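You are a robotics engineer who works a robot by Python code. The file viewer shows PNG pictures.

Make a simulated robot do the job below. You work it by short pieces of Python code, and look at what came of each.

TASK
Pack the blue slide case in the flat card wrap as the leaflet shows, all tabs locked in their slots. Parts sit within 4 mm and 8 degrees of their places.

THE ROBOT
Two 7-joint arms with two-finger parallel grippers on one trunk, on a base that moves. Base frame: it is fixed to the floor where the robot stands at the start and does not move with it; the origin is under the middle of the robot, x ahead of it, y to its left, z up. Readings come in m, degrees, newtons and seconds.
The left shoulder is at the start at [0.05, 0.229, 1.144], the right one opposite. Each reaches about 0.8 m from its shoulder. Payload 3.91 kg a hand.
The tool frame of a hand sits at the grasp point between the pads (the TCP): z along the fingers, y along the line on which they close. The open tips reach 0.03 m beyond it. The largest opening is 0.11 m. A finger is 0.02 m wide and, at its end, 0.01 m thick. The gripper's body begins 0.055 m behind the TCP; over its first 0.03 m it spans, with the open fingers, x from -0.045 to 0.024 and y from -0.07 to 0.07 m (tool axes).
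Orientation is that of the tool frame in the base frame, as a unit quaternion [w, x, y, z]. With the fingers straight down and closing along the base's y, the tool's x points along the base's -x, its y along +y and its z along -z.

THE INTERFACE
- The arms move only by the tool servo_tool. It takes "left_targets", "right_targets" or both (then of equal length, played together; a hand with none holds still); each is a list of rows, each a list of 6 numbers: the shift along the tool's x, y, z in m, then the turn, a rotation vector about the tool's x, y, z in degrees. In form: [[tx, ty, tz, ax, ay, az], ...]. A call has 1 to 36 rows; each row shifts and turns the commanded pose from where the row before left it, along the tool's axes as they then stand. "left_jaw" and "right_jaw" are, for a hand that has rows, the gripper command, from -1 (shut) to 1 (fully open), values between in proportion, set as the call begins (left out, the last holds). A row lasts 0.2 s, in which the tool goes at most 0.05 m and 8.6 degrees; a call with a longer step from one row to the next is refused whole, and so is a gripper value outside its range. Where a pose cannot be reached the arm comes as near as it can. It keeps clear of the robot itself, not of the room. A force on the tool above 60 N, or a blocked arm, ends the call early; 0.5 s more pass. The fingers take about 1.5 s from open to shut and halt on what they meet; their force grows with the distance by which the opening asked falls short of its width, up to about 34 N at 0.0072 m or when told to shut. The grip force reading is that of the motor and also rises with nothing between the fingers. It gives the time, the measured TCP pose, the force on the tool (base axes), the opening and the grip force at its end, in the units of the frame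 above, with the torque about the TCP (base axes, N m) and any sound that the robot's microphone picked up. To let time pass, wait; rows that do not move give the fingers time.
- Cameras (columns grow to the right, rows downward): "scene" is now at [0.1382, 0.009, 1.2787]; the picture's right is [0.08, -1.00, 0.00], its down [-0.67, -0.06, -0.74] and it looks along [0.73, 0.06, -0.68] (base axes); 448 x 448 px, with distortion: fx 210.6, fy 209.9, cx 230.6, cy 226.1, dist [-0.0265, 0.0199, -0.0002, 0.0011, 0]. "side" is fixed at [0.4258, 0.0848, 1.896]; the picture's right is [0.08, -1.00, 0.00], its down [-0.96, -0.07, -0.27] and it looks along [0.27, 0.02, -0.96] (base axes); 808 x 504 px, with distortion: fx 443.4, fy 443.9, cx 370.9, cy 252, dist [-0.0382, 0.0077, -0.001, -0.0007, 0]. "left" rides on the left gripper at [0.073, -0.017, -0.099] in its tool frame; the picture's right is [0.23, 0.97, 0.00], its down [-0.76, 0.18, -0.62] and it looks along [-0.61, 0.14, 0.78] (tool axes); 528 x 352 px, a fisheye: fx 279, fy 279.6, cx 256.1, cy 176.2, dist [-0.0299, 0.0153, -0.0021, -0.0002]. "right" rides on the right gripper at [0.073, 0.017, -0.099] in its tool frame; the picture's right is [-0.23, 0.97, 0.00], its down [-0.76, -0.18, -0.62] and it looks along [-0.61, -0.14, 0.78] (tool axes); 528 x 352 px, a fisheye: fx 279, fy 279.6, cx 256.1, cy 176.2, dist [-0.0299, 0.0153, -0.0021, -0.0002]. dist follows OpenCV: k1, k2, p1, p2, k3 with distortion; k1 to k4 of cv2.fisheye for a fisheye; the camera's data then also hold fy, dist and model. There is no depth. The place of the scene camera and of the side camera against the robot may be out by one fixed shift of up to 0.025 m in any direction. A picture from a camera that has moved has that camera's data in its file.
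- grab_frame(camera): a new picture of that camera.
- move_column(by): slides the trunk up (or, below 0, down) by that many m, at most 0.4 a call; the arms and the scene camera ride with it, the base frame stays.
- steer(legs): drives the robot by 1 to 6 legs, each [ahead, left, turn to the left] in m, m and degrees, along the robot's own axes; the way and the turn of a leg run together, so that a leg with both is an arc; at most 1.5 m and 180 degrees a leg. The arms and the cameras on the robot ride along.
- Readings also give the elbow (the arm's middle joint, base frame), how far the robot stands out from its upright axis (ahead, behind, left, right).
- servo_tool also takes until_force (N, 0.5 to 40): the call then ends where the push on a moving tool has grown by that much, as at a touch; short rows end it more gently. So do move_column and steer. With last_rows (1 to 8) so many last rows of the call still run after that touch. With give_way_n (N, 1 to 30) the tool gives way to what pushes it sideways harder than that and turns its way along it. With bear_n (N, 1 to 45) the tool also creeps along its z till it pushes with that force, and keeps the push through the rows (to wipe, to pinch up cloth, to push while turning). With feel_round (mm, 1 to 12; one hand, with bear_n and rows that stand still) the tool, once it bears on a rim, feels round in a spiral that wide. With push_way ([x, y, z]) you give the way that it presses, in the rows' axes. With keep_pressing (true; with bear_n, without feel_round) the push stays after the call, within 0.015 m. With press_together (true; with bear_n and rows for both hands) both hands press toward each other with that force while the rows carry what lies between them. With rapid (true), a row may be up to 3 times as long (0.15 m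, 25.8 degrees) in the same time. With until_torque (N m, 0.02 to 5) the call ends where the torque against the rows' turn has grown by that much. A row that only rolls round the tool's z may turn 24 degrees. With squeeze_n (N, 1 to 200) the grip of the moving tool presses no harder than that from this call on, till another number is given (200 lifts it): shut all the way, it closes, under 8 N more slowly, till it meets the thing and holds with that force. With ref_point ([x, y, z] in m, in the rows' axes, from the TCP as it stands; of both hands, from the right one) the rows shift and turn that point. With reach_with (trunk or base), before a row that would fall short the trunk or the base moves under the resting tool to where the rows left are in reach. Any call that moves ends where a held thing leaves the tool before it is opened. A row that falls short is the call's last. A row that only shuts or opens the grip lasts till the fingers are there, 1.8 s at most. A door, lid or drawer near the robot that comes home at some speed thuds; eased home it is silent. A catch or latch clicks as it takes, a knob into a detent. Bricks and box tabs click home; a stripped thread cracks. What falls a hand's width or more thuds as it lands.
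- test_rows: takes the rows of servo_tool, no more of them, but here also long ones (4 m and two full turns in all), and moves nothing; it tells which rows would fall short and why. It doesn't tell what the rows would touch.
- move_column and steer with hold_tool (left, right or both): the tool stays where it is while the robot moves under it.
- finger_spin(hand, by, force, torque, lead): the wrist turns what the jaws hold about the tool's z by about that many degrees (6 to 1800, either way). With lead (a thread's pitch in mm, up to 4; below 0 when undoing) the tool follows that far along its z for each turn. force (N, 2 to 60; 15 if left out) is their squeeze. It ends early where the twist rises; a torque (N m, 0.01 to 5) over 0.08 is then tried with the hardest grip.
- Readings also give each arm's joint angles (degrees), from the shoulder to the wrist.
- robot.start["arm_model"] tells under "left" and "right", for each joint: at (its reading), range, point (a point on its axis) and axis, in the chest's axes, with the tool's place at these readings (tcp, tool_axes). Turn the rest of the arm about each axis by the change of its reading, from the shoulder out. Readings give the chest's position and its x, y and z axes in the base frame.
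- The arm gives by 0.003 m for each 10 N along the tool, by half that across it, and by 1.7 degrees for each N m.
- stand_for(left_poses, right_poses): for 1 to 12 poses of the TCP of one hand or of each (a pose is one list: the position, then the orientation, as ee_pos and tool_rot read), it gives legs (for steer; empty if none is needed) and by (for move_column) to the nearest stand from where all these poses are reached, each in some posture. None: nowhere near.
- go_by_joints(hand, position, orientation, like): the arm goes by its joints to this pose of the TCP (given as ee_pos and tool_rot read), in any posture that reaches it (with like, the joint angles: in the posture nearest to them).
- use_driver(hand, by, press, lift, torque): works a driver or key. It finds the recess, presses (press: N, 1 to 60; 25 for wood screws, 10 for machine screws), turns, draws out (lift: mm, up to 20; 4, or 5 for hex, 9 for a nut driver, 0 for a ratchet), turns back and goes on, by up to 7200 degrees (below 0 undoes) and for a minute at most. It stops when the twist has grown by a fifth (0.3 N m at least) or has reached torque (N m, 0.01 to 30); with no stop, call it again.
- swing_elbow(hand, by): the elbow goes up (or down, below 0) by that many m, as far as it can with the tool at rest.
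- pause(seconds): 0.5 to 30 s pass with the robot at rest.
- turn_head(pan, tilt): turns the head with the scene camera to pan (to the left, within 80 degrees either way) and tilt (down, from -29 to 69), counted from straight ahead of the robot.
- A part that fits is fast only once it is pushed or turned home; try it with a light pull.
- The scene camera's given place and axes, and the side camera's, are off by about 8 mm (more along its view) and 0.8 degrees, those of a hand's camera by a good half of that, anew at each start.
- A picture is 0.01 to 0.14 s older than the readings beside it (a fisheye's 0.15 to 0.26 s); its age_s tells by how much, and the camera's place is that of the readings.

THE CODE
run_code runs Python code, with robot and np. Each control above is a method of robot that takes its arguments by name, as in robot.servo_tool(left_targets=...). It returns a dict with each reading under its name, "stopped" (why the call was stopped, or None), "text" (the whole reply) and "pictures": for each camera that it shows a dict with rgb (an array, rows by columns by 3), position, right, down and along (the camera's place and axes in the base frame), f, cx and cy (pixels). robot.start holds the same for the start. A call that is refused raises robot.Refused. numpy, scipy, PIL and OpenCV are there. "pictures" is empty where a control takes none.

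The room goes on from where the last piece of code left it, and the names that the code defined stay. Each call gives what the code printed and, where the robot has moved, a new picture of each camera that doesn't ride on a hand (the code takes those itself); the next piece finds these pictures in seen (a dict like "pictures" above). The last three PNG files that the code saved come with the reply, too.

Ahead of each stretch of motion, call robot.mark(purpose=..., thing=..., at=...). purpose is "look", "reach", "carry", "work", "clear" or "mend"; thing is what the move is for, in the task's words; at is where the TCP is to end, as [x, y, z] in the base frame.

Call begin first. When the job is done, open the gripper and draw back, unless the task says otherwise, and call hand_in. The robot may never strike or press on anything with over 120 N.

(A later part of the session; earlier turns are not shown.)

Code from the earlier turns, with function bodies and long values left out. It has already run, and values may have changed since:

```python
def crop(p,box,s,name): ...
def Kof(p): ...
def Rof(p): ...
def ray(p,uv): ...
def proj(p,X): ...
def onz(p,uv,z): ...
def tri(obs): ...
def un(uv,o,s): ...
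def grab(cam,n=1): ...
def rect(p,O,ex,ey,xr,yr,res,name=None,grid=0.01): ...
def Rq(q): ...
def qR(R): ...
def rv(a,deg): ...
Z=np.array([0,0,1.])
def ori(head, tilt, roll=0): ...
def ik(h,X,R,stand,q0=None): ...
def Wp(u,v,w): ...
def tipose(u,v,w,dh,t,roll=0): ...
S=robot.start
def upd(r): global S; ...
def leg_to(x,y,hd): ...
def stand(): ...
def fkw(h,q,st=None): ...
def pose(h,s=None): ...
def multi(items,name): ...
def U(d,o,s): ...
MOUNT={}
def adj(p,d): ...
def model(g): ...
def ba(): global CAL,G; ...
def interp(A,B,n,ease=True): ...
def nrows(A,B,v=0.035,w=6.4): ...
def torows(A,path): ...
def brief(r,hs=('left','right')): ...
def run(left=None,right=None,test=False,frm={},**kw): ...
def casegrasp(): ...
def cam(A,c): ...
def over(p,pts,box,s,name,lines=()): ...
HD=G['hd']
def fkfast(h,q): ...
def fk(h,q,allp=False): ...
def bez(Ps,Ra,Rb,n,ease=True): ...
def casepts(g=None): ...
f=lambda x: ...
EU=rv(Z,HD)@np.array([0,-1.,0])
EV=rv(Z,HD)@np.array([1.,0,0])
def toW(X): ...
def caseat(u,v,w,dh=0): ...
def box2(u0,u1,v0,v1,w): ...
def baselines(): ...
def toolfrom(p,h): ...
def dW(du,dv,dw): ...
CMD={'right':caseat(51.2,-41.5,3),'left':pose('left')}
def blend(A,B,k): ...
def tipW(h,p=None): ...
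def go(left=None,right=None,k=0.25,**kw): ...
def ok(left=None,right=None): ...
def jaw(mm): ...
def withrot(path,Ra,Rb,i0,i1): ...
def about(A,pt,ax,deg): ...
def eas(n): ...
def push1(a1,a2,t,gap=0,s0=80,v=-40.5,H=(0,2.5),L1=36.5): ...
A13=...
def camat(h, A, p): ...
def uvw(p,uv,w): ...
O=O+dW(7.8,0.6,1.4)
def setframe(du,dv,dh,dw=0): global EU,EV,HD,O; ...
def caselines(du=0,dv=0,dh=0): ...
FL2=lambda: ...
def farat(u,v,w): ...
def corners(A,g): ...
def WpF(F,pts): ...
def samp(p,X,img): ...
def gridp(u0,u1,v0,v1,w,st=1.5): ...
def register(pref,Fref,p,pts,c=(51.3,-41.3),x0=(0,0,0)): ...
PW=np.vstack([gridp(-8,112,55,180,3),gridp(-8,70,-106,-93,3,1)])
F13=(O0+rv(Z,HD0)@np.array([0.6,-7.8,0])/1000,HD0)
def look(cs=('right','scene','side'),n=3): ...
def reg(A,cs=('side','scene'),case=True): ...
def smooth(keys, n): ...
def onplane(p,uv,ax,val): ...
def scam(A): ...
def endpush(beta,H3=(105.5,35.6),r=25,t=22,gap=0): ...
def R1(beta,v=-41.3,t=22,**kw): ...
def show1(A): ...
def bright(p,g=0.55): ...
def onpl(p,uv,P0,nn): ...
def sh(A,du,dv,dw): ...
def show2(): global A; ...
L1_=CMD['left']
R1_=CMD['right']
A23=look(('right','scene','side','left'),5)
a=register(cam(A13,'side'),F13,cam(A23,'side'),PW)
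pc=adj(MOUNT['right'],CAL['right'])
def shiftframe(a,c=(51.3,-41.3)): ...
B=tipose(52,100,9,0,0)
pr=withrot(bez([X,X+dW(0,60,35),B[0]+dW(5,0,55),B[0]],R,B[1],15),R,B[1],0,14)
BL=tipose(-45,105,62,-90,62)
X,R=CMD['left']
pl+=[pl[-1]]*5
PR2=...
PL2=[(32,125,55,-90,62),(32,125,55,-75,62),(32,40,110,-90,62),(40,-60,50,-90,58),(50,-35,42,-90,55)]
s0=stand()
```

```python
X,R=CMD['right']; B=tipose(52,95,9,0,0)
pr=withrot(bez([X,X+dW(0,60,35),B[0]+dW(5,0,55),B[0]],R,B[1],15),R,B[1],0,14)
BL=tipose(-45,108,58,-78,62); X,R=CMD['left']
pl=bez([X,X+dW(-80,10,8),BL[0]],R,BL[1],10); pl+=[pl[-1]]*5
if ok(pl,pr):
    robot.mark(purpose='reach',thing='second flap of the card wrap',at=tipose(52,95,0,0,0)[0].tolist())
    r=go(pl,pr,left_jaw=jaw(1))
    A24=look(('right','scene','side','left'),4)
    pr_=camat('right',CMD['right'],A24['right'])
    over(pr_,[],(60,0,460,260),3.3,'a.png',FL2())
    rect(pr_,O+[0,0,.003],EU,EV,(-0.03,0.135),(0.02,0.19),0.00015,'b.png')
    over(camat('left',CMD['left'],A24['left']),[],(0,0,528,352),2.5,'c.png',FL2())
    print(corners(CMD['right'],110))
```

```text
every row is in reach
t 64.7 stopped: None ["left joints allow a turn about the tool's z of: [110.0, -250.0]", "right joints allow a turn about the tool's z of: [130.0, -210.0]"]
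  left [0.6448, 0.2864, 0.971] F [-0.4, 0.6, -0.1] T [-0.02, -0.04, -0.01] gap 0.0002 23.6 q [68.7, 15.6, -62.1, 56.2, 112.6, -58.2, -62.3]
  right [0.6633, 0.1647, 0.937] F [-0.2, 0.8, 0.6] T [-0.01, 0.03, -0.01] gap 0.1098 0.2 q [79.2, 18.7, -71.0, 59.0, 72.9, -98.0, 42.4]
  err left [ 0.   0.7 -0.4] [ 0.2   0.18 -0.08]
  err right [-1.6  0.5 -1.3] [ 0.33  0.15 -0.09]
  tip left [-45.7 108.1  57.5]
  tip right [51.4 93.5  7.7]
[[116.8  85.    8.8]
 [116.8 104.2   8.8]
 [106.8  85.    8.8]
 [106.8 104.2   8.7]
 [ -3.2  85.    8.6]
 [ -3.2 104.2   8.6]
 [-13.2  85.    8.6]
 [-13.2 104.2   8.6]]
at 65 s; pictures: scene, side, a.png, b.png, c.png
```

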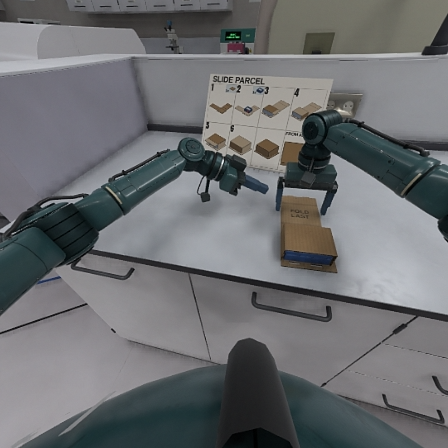

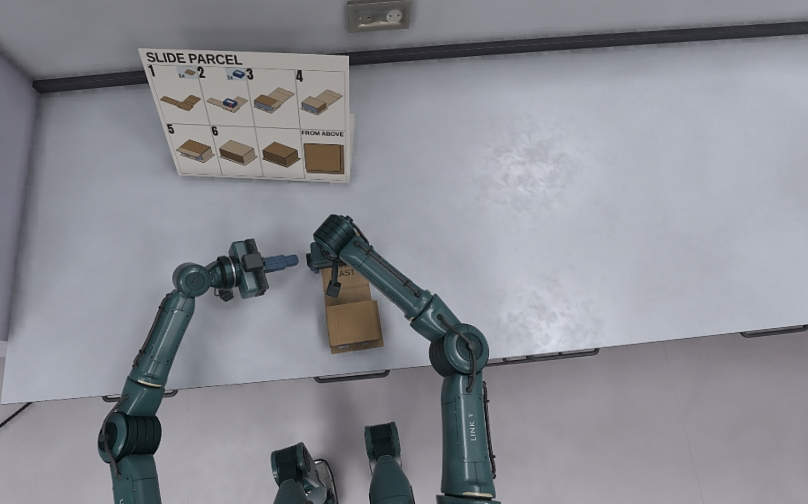

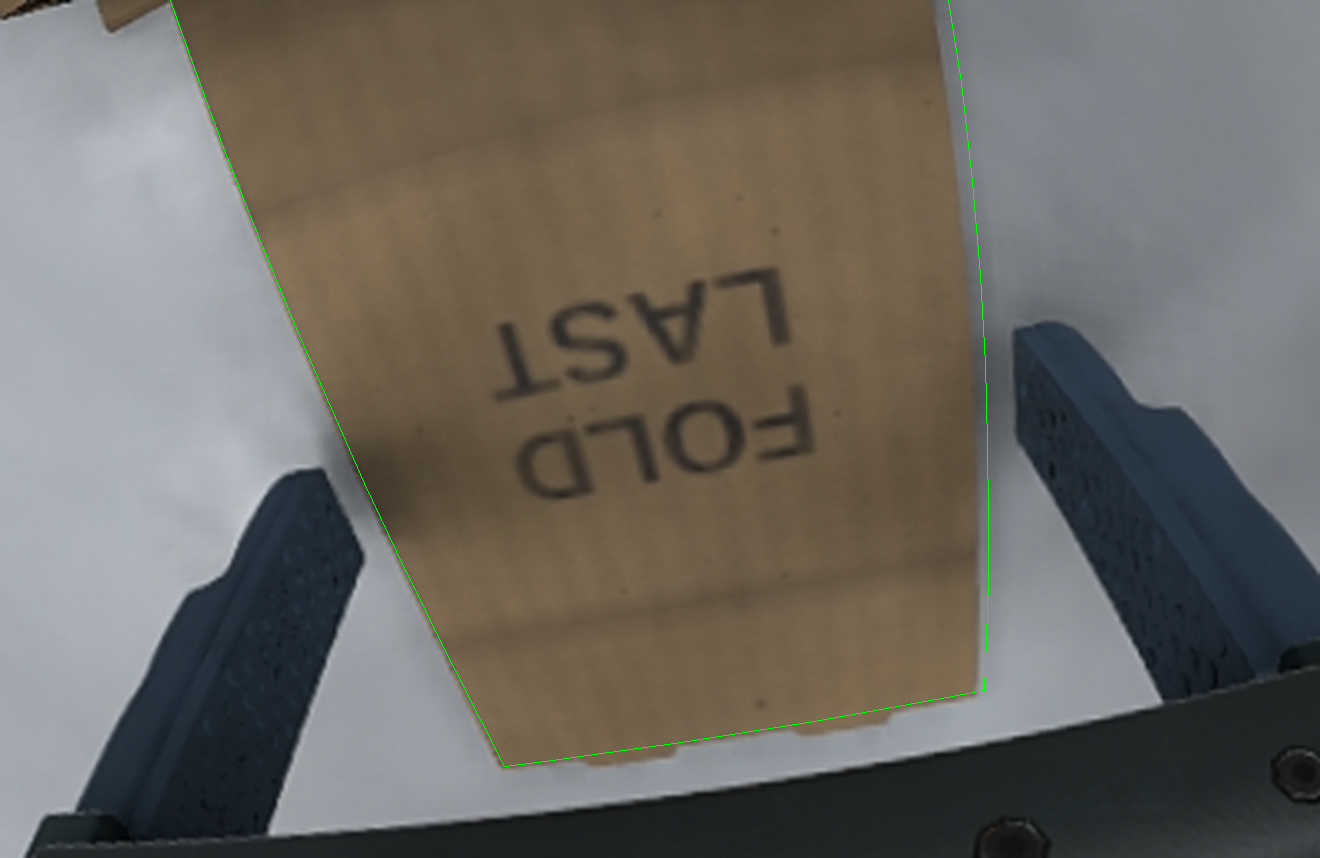

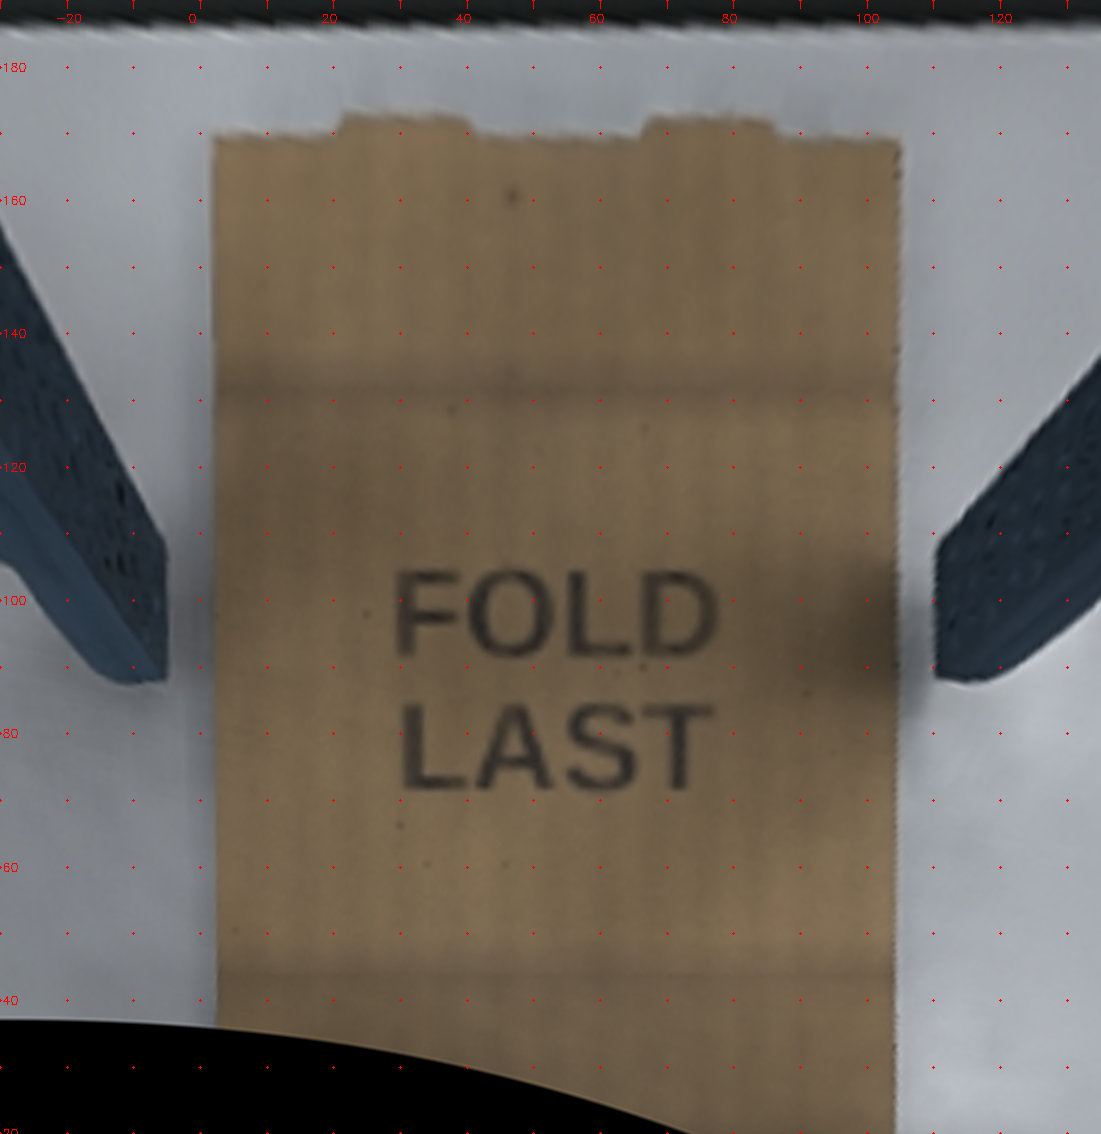

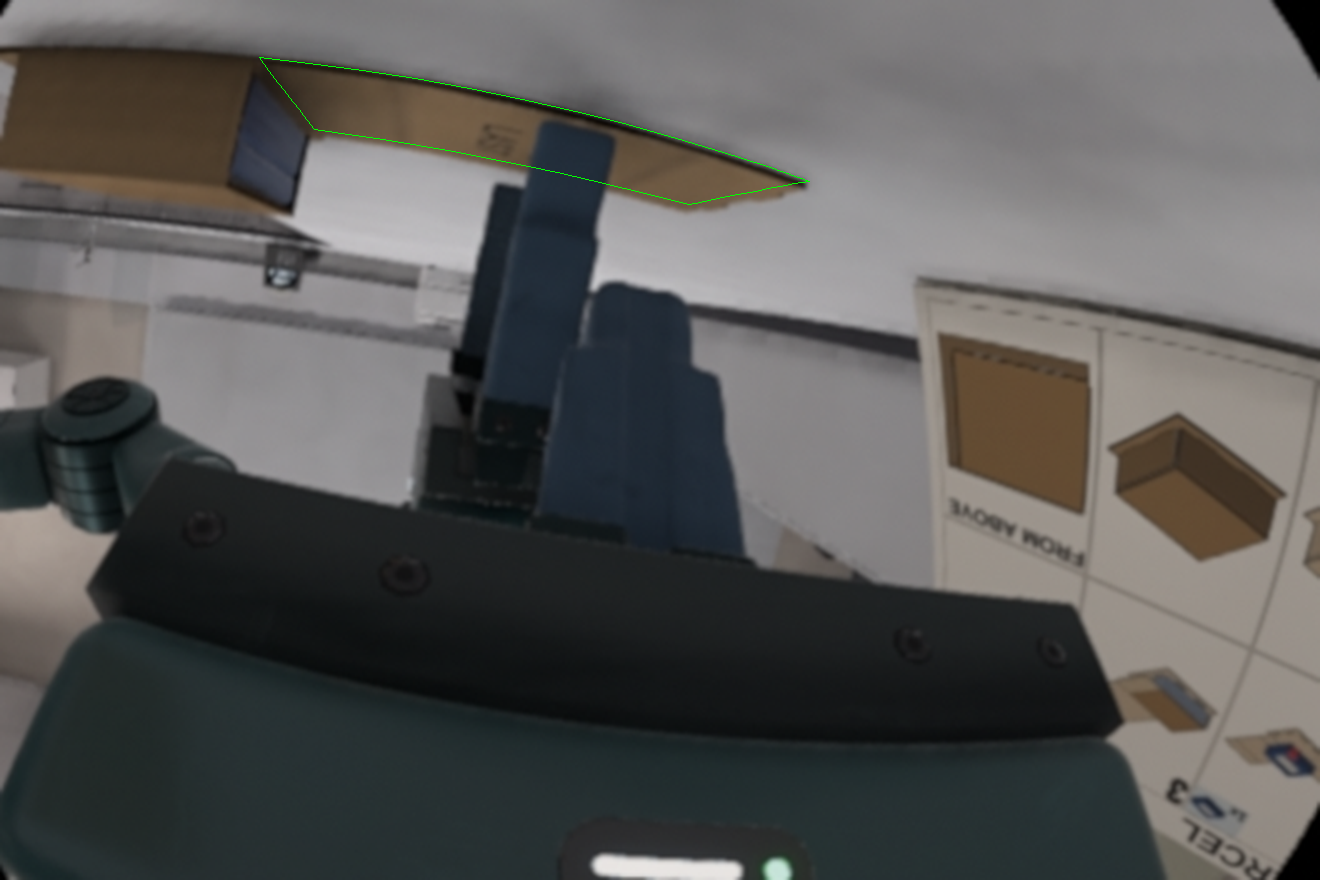

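```python
R0_=CMD['right']
r=go(right=[sh(R0_,1.5,0,-d) for d in (3.5,6,7.5,8.5,9.5,10.5,11.5,12.5)],until_force=2.5)
t1=tipW('right'); t2=tipW('right',toolfrom(grab('right'),'right')); print(t1,t2)
if r['stopped'] and (t1[2]+t2[2])/2<2.5:
    r=upd(robot.servo_tool(right_targets=[[0]*6],right_jaw=-1,squeeze_n=11)); brief(r,['right']); print(tipW('right'))
A25=look(('right','left'))
over(cam(A25,'right'),[],(60,0,460,260),3.3,'a.png',FL2())
over(camat('left',CMD['left'],A25['left']),[],(0,0,400,160),3.5,'c.png',FL2())
```

```text
t 66.4 stopped: stopped in row 6 (right hand): the force on the tool changed by as much as was asked; the commanded pose now lies on the row's line, as far along as the tool got ["right joints allow a turn about the tool's z of: [130.0, -210.0]", "stopped in row 6 (right hand): the force on the tool changed by as much as was asked; the commanded pose now lies on the row's line, as far along as the tool got"]
  right [0.6646, 0.163, 0.9295] F [-0.7, 0.0, 0.9] T [0.07, -0.02, -0.04] gap 0.1098 0.1 q [78.5, 18.8, -71.0, 58.6, 72.5, -97.2, 41.9]
  err right [-0.2  0.1  4. ] [ 0.15 -0.01 -0.07]
  tip right [53.3 94.4  0.2]
[53.3 94.4  0.2] [54.8 94.2  1.7]
t 67.4 stopped: None ["right joints allow a turn about the tool's z of: [130.0, -210.0]"]
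  right [0.6645, 0.1631, 0.9296] F [0.0, 0.0, -1.6] T [0.0, 0.0, 0.02] gap 0.1032 9.9 q [78.5, 18.7, -71.0, 58.6, 72.5, -97.2, 41.9]
[53.2 94.4  0.3]
at 67 s; pictures: scene, side, a.png, c.png
```

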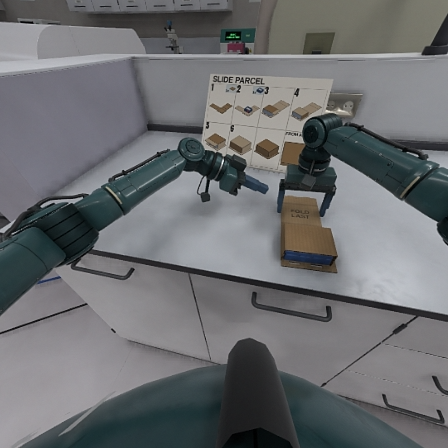

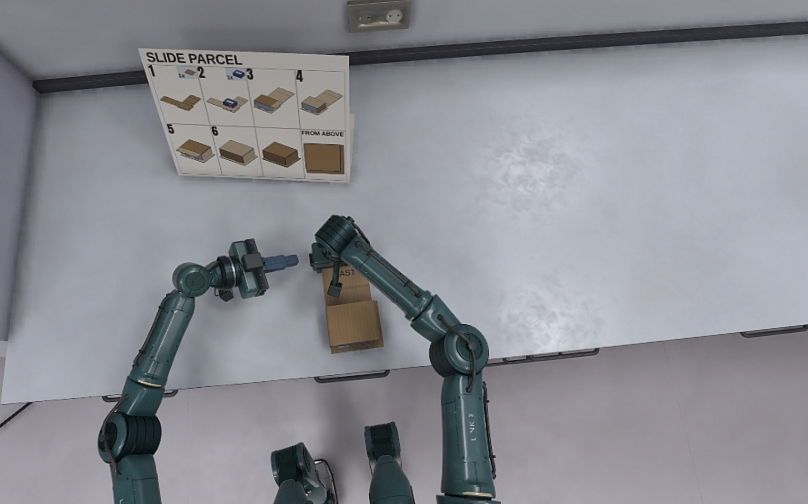

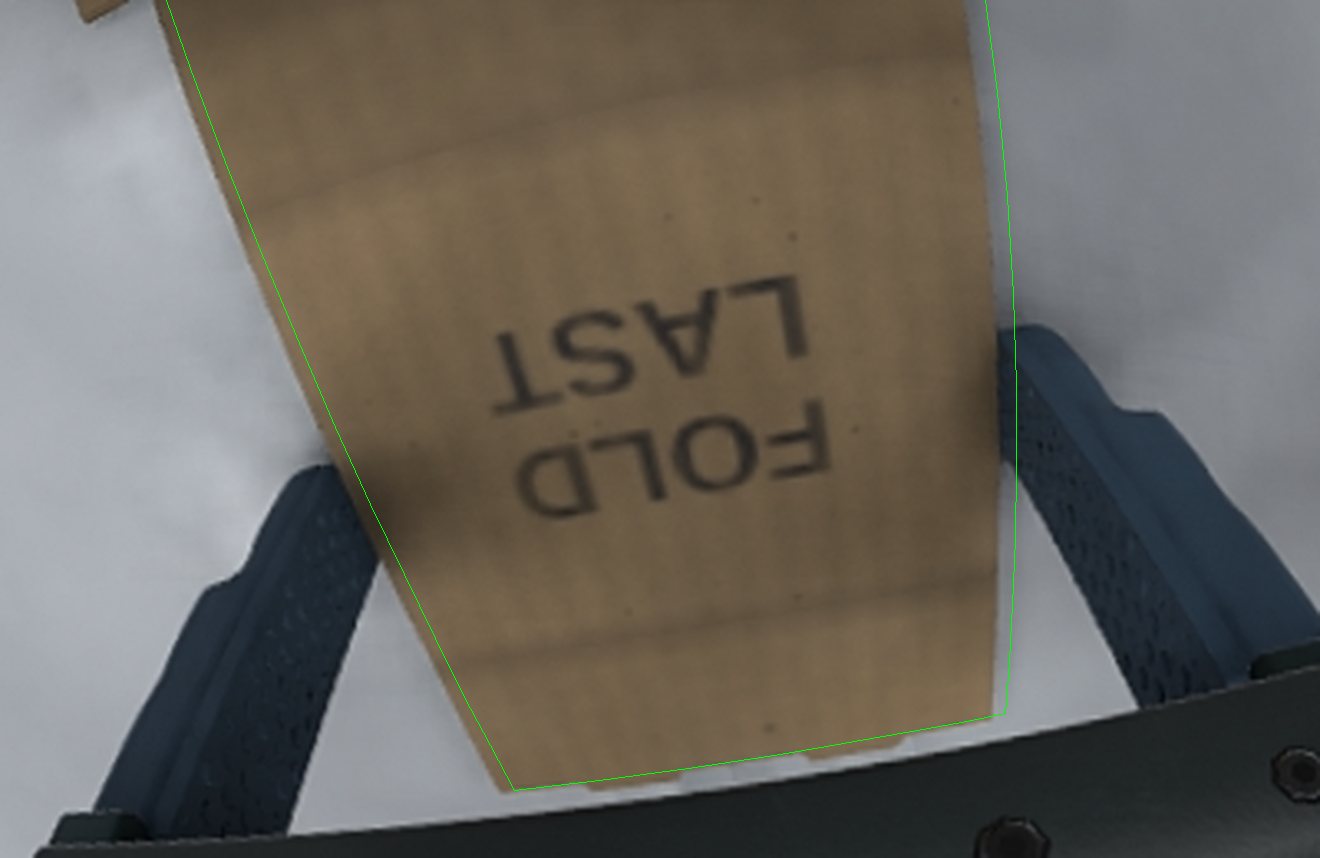

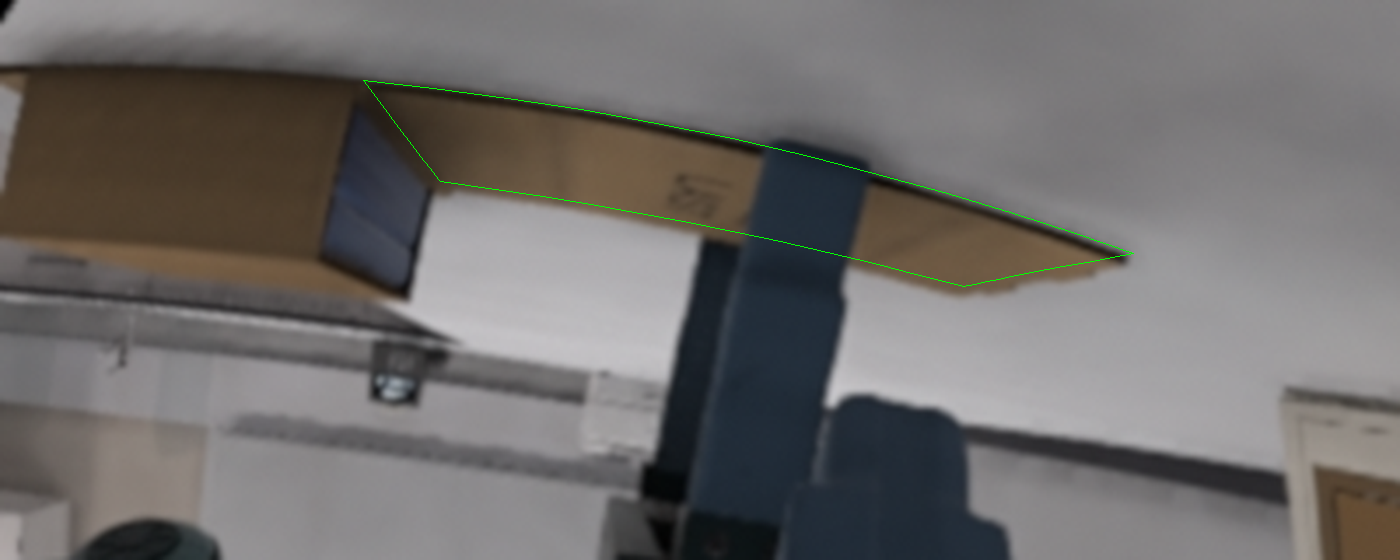

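```python
CMD['right']=tipose(53.4,94.4,0.4,0,0)
FP=np.array([(x,y,z) for x in (-9.8,9.8) for y in (-9.5,9.5) for z in np.arange(0,27,0.5)]+[(x,y,30) for x in (-9.6,9.6) for y in (-8,8)]+[(x,y,z) for x in (-10,10) for y in (-14,14) for z in np.arange(-45,0.1,0.5)])
H1v=np.array([3.5,1.5]); LW=39.7
def panel2(a1,a2):
    e=lambda a:np.array([np.cos(np.radians(a)),np.sin(np.radians(a))]); ph=a1+a2
    return H1v+LW*e(a1),e(ph),e(ph+90)
def fingerpts(tip,dh,t):
    R=ori(HD+dh,t); M=np.array([EU,EV,Z])@R; p=np.array(tip)+(FP-[0,0,30])@M.T; return p[p[:,0]>0.8]
def touch(tip,dh,t,a1,a2,gap=0):
    H,e,n=panel2(a1,a2); p=fingerpts(tip,dh,t); d=(p[:,1:]-H)@n; i=d.argmax()
    mv=(-1.5-gap-d[i])*n; return np.array(tip)+np.r_[0,mv],(p[i,1:]-H)@e,p[i]-np.array(tip),-1.5-d[i]
def roll(tip,keys,N=200,slip=0):
    K=np.array(keys,float); ph=K[:,0]+K[:,1]; out=[]; prev=None
    for f in np.linspace(ph[0],ph[-1],N):
        a1,a2,dh,t,u=[np.interp(f,ph,K[:,j]) for j in range(5)]; H,e,n=panel2(a1,a2); M=np.array([EU,EV,Z])@ori(HD+dh,t)
        if prev is not None:
            c=M@prev[1]; tip=np.r_[u,H+(prev[0]+slip/N)*e-1.5*n-c[1:]]
        tip,s,c,_=touch(tip,dh,t,a1,a2); prev=(s,M.T@c); out.append(np.r_[tip,dh,t,f,s,tip[0]+c[0]])
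    return np.array(out)
tip0=np.array([32,122,56.]); print(touch(tip0,-78,62,32,16))
RK=[(32,16,-78,62,32),(55,22,-82,62,32),(75,28,-90,62,33),(88,36,-90,62,35),(91,52,-90,60,38),(91,68,-90,58,40),(90,90,-90,56,42)]
print(roll(tip0,RK)[::12].round(0))
def grip2(a1,a2):
    A_=about(CMD['right'],Wp(0,43.5,1.5),EU,a2); return about(A_,Wp(0,3.5,1.5),EU,a1)
print(tipW('right',grip2(32,16)),ik('left',*tipose(*tip0,-78,62),stand(),S['left_joint angles']))
```

```text
(array([ 32.    , 119.2185,  58.5045]), np.float64(89.74207847789967), array([-30.9297, -20.8871,  29.721 ]), np.float64(3.742916005627624))
[[ 32. 119.  59. -78.  62.  48.  90.   1.]
 [ 32. 106.  70. -79.  62.  56.  90.   1.]
 [ 32.  92.  80. -80.  62.  64.  89.   1.]
 [ 32.  77.  88. -81.  62.  72.  89.   1.]
 [ 32.  60.  93. -83.  62.  80.  89.   1.]
 [ 32.  43.  97. -85.  62.  88.  89.   1.]
 [ 33.  28.  99. -88.  62.  96.  65.   2.]
 [ 33.  13.  99. -90.  62. 104.  65.   2.]
 [ 34.   2.  97. -90.  62. 112.  52.  26.]
 [ 35.  -8.  94. -90.  62. 120.  52.  27.]
 [ 36. -17.  91. -90.  62. 128.  52.  28.]
 [ 37. -23.  86. -90.  61. 136.  50.  32.]
 [ 38. -29.  81. -90.  60. 144.  50.  33.]
 [ 39. -33.  75. -90.  59. 151.  50.  34.]
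 [ 40. -36.  68. -90.  58. 159.  50.  35.]
 [ 41. -38.  62. -90.  57. 167.  50.  36.]
 [ 42. -39.  55. -90.  56. 175.  50.  36.]]
[53.4 72.3 59.8] (array([ 73.2224,   3.4501, -68.2471,  43.5134, 116.5596, -53.4136, -64.5894]), np.float64(0.00015427608066628432), np.float64(26.450060477500312))
at 67 s; pictures: none, as the robot has not moved
```

```python
tip0=np.array([32,131,66.]); print(touch(tip0,-77,62,32,16))
n=10
pr=[grip2(32*s,16*s) for s in eas(n)]; pr+=[pr[-1]]*3
BL=tipose(*tip0,-77,62); X,R=CMD['left']
pl=[CMD['left']]*6+bez([X,X+dW(15,28,-8),BL[0]+dW(-30,4,-6),BL[0]],R,BL[1],7)
for a_,b_,s in zip(pr,pl,list(eas(n))+[1]*3):
    tl=tipW('left',b_); print(round(48*s),tipW('right',a_),tl,touch(tl,-77,62,32*s,16*s)[3] if tl[0]>-4 else None)
if ok(pl,pr):
    robot.mark(purpose='work',thing='second flap of the card wrap',at=pr[-1][0].tolist())
    r=go(pl,pr)
    A26=look(('right','left','scene'))
    over(cam(A26,'right'),[],(0,0,528,352),2.5,'a.png')
    over(camat('left',CMD['left'],A26['left']),[],(0,0,528,352),2.5,'b.png',baselines())
    over(cam(A26,'scene'),[],(220,150,380,290),8,'c.png',baselines())
```

```text
(array([ 32.    , 128.6886,  68.0812]), np.float64(102.94462730826103), array([-30.9906, -21.523 ,  29.9557]), np.float64(3.1102593449184814))
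3 [53.4 94.4  4.1] [-45.2 108.   57.9] None
7 [53.4 94.   9.6] [-45.2 108.   57.9] None
12 [53.4 93.1 16.5] [-45.2 108.   57.9] None
18 [53.4 91.4 24.3] [-45.2 108.   57.9] None
24 [53.4 88.9 32.2] [-45.2 108.   57.9] None
30 [53.4 85.6 39.9] [-45.2 108.   57.9] None
36 [53.4 81.9 46.8] [-41.  114.6  56.2] None
41 [53.4 78.  52.6] [-32.1 123.3  55. ] None
45 [53.4 74.7 57. ] [-18.4 129.9  55.8] None
48 [53.4 72.3 59.8] [ -2.8 132.8  58.5] 31.98956617200443
48 [53.4 72.3 59.8] [ 12.1 132.9  61.7] 22.07306213188385
48 [53.4 72.3 59.8] [ 24.3 131.9  64.4] 9.005369554544641
48 [53.4 72.3 59.8] [ 32. 131.  66.] 3.1102593449184814
every row is in reach
t 70.4 stopped: None ["left joints allow a turn about the tool's z of: [110.0, -240.0]", "right joints allow a turn about the tool's z of: [160.0, -290.0]"]
  left [0.6852, 0.221, 0.9779] F [0.3, 10.3, -2.0] T [-0.06, -0.03, -0.04] gap 0.0002 24.1 q [72.7, 1.3, -61.5, 40.0, 109.9, -56.6, -63.7]
  right [0.6218, 0.1481, 0.9798] F [0.2, -11.1, 1.6] T [0.05, 0.09, -0.48] gap 0.1033 10.1 q [73.0, 38.7, -76.8, 111.8, 32.2, -85.5, 76.0]
  err left [ 1.2  5.4 -1.5] [ 0.16  0.39 -0.27]
  err right [ 0.5 -4.8  0.6] [1.02 0.24 0.76]
  tip left [ 26.9 133.3  64.3]
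  tip right [58.7 71.6 60.3]
at 70 s; pictures: scene, side, a.png, b.png, c.png
```

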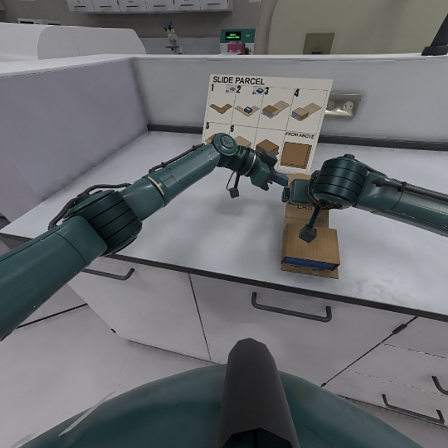

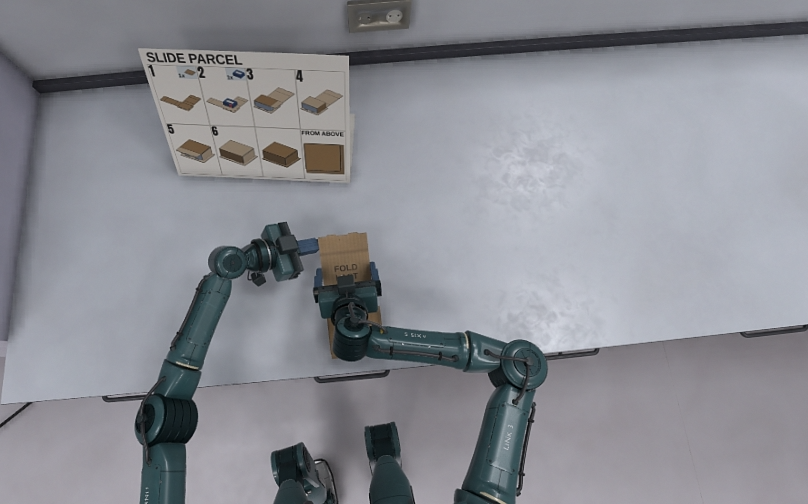

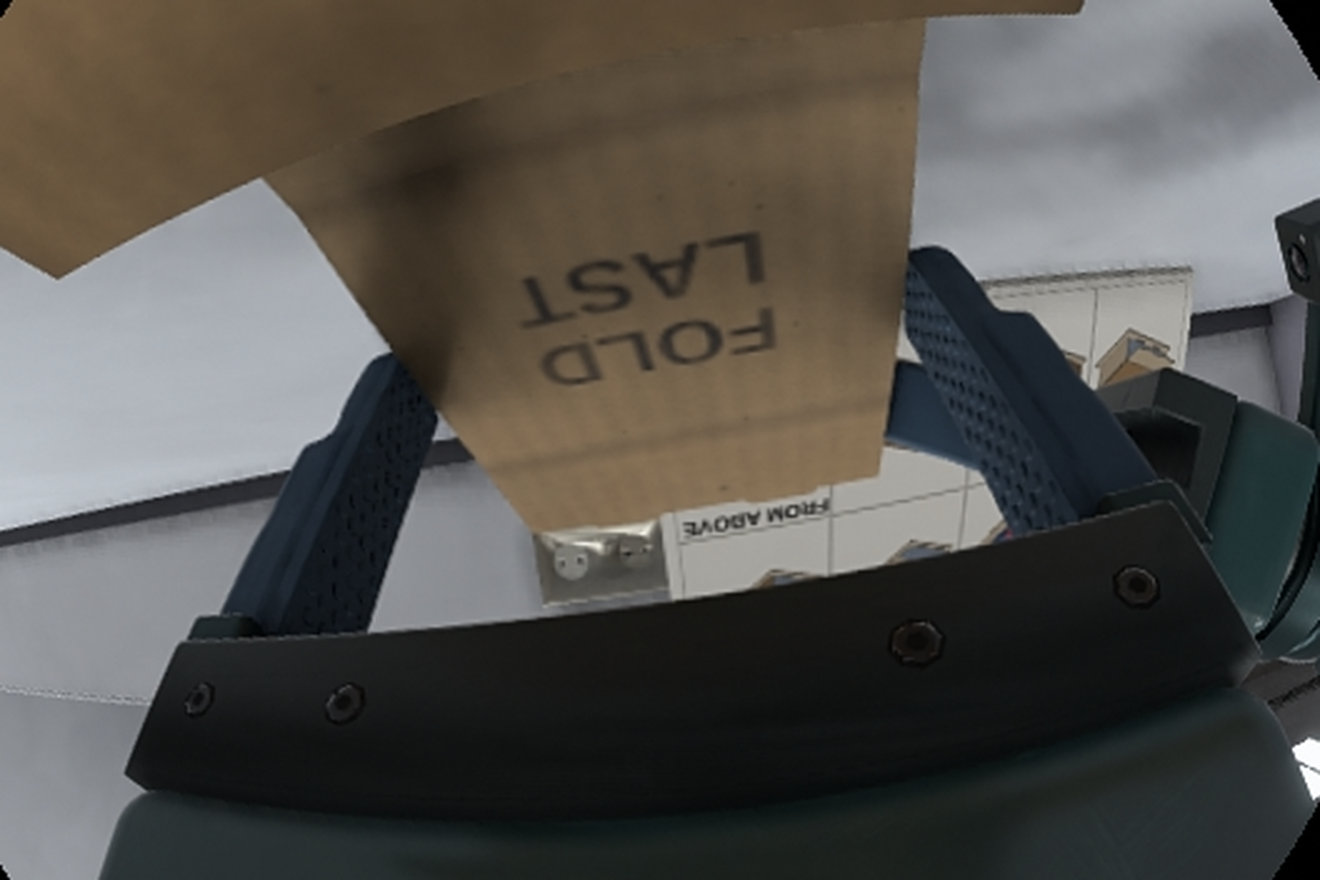

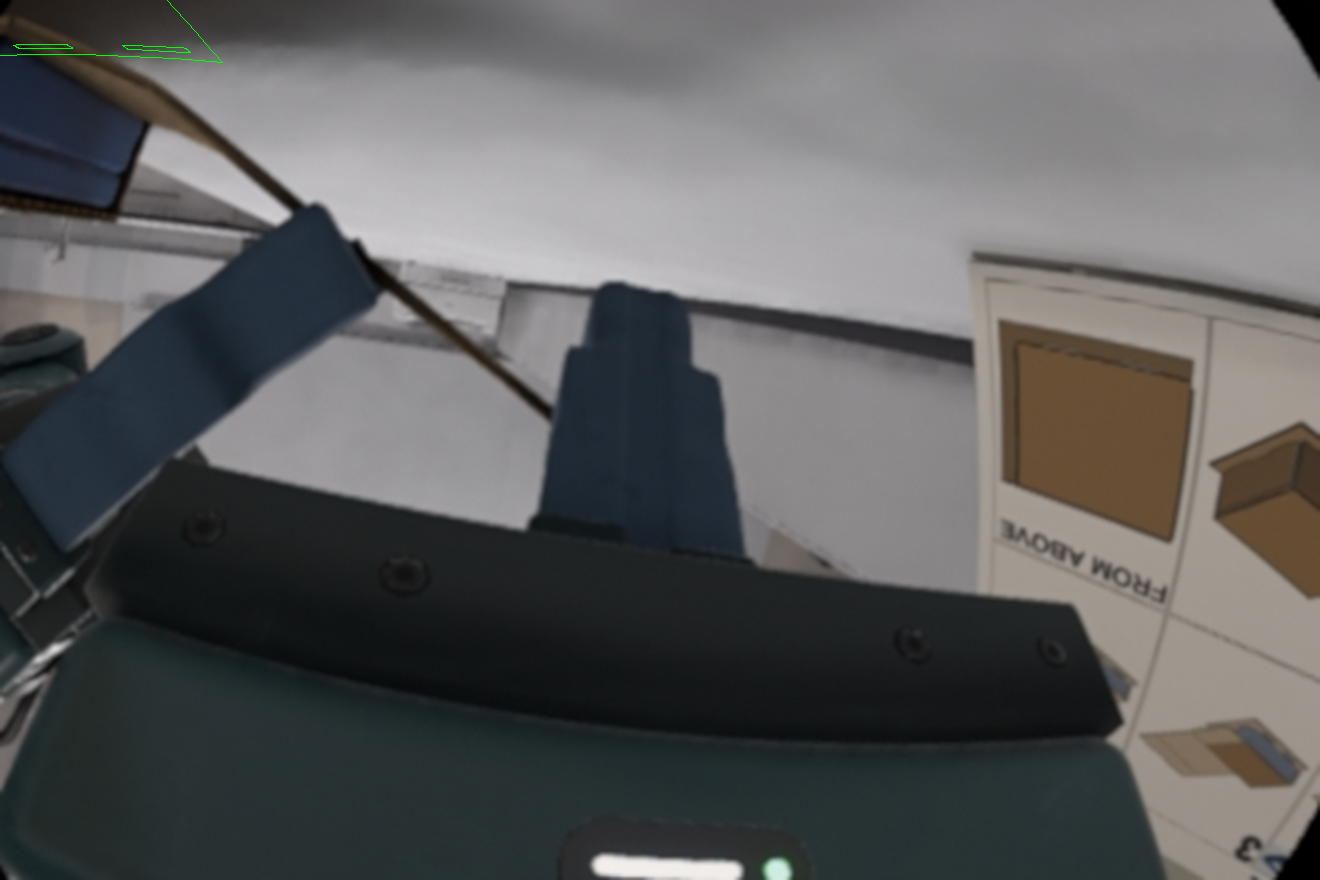

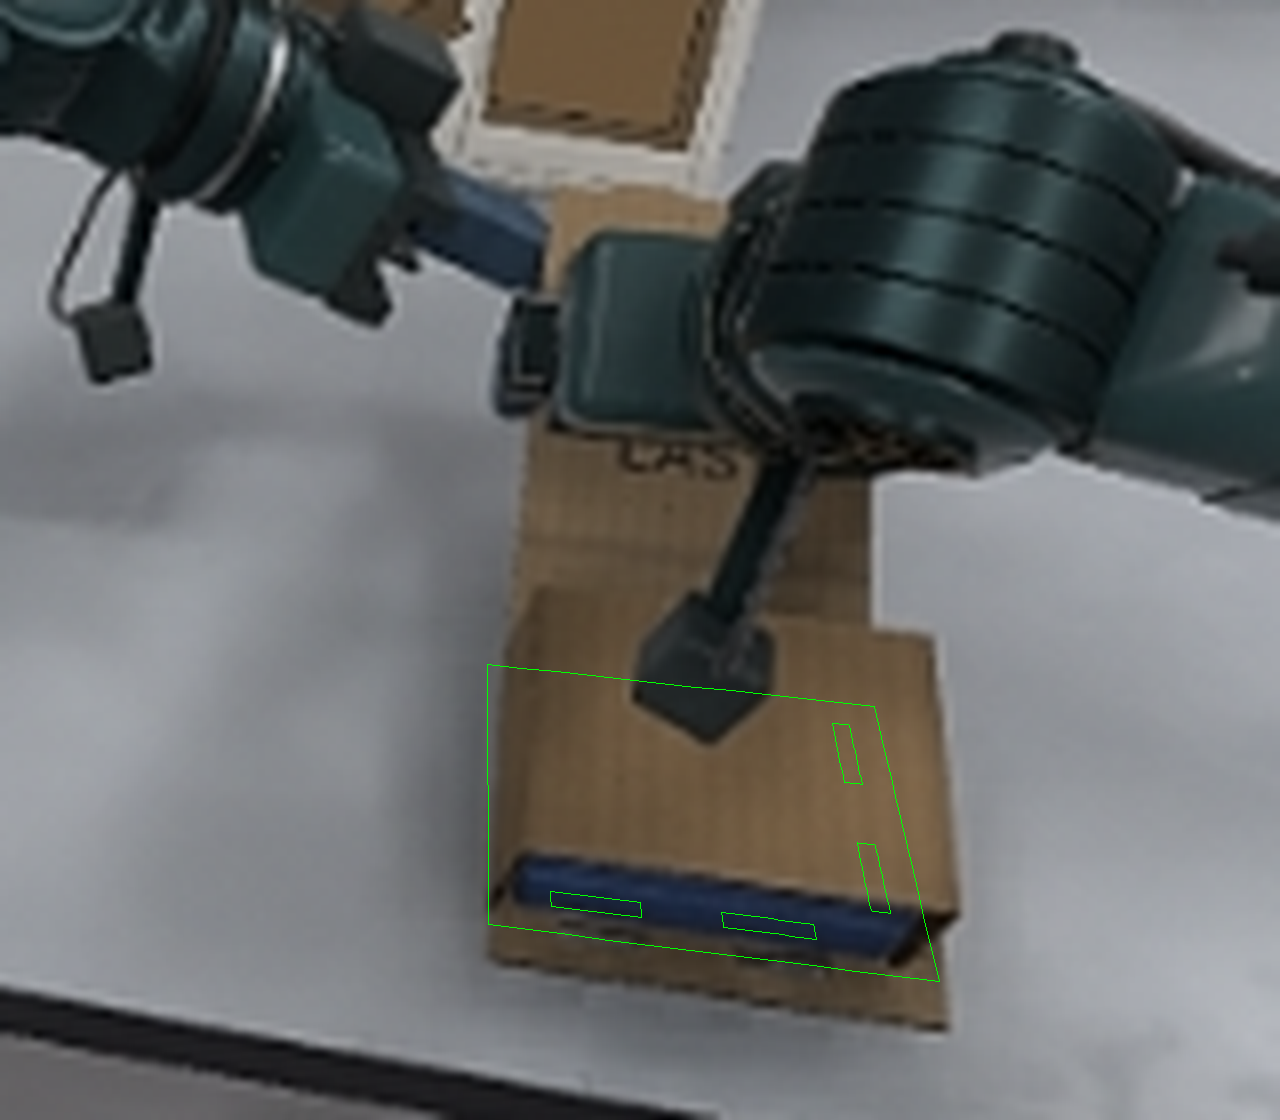

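```python
pl_=cam(A26,'left')
print([onplane(pl_,un(q,(0,0),2.5),0,6.5) for q in [(10,20),(152,85),(298,205),(385,277),(552,413)]])
pr_=cam(A26,'right')
print([onplane(pr_,un(q,(0,0),2.5),0,7) for q in [(921,65),(889,397),(879,473)]],[onplane(pr_,un(q,(0,0),2.5),0,110) for q in [(297,213),(488,472),(536,531)]])
ps=scam(A26)
print([uvw(ps,un(q,(220,150),8),3) for q in [(487,958),(948,1024)]])
print([onplane(ps,un(q,(220,150),8),0,109) for q in [(960,912),(934,638),(892,962)]])
crop(A26['left'],(0,0,260,200),5,'a.png')
A26['side']=grab('side',4); crop(A26['side'],(280,220,420,385),7,'b.png')
```

```text
[array([ 6.5, -7.4, 22.8]), array([ 6.5, 31. , 35. ]), array([ 6.5, 64.5, 53.3]), array([ 6.5, 82.1, 63.2]), array([  6.5, 115.8,  82.1])]
[array([ 7. , 25.4, 36.5]), array([  7. , 113.1,  77.2]), array([  7. , 150. ,  96.9])] [array([110. ,  27.8,  34.5]), array([110. , 101.9,  79.2]), array([110. , 131.5,  96.8])]
[array([   0. , -108.3,    3. ]), array([ 116.1, -110.5,    3. ])]
[array([ 109. , -102.6,   38.2]), array([109. , -29.1,  62. ]), array([109. , -86.2,  -5.4])]
at 70 s; pictures: a.png, b.png
```

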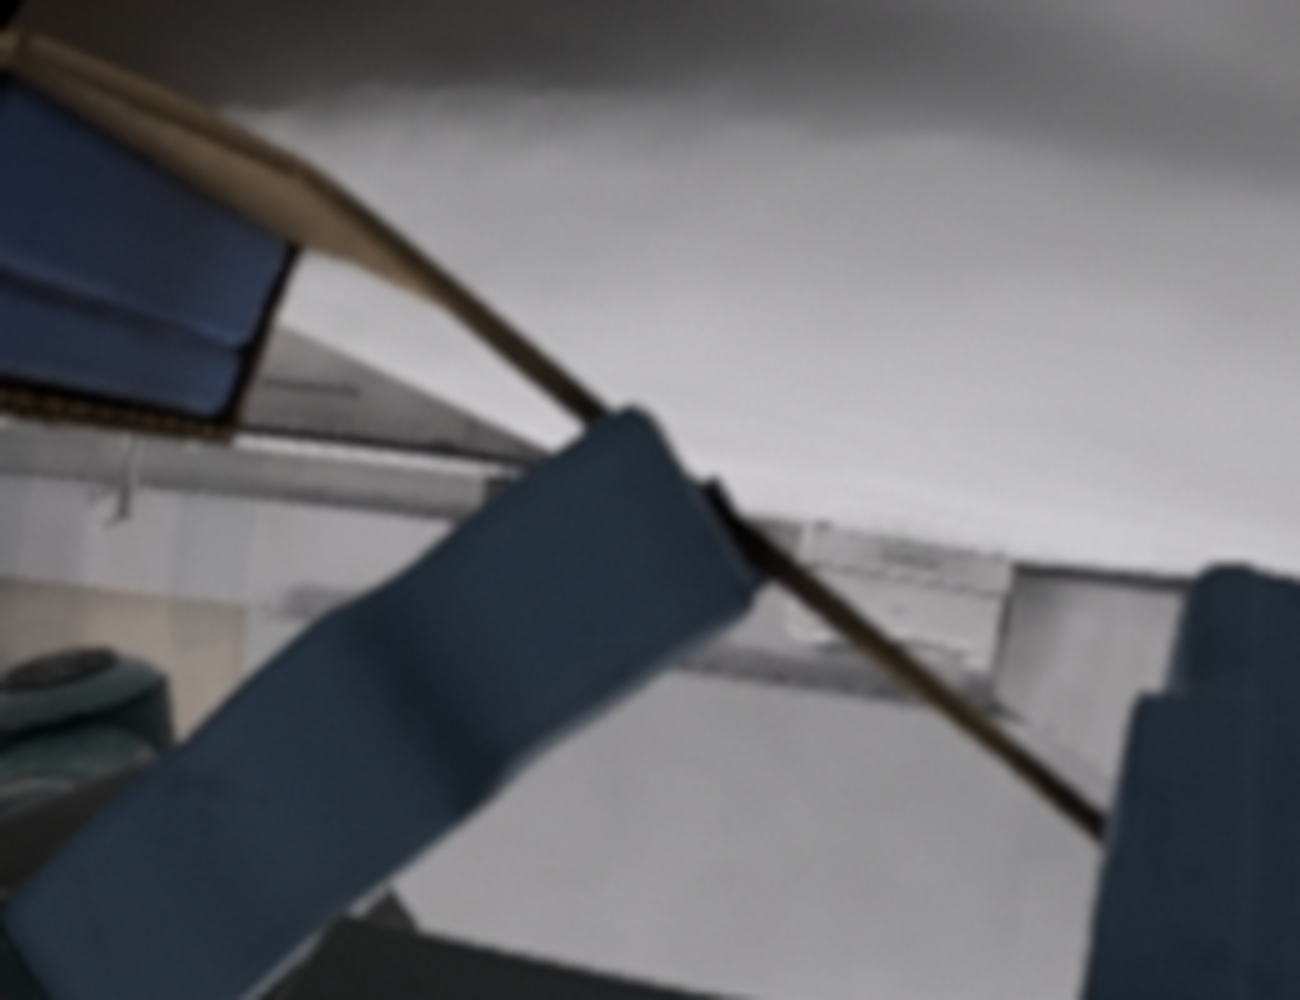

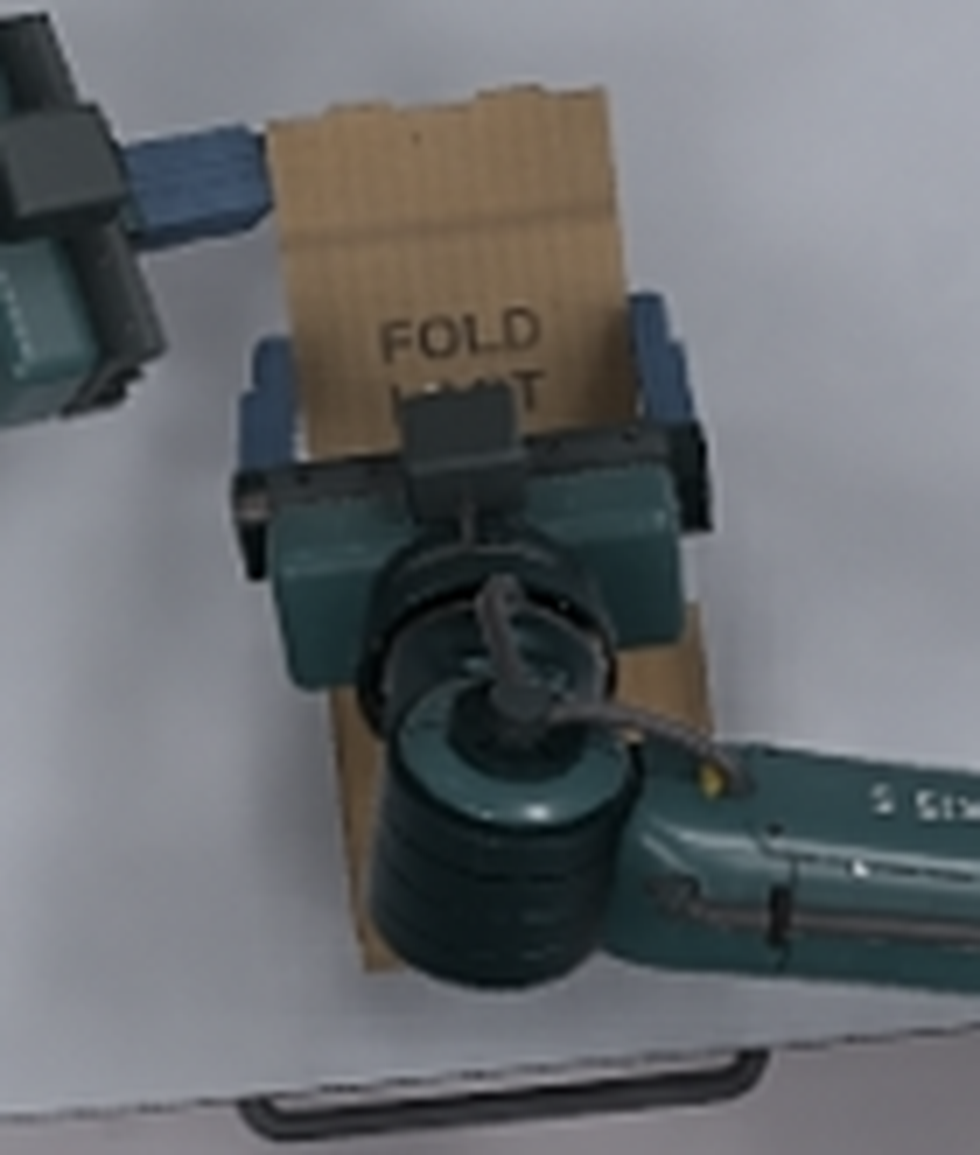

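```python
CMD['left']=BL; CMD['right']=pr[-1]
robot.mark(purpose='mend',thing='second flap of the card wrap, eased onto the left finger',at=tipose(32,124,55,-77,62)[0].tolist())
r=go(left=[tipose(*p,-77,62) for p in [(25,129,61),(28,126,56),(32,124,55)]],k=0); brief(r,['right'])
A27=look(('left','right'))
pl_=camat('left',CMD['left'],A27['left'])
rect(pl_,Wp(1.5,0,0),EV,Z,(-0.04,0.17),(-0.01,0.12),0.00016,'a.png')
```

```text
t 71.5 stopped: None ["left joints allow a turn about the tool's z of: [110.0, -250.0]"]
  left [0.6799, 0.2208, 0.9709] F [4.7, 10.3, 2.8] T [-0.13, 0.02, -0.02] gap 0.0002 23.7 q [71.0, 2.8, -61.6, 43.3, 109.2, -55.3, -62.7]
  err left [2.8 6.8 2.5] [-0.15  0.04 -0.43]
  tip left [ 26.  128.3  57.5]
t 71.5 stopped: None ["left joints allow a turn about the tool's z of: [110.0, -250.0]"]
  right [0.6203, 0.15, 0.9763] F [-4.8, -10.5, -3.4] T [-0.06, 0.27, -0.3] gap 0.1032 10.0 q [72.9, 38.6, -77.0, 111.9, 32.4, -85.6, 75.8]
at 71 s; pictures: scene, side, a.png
```

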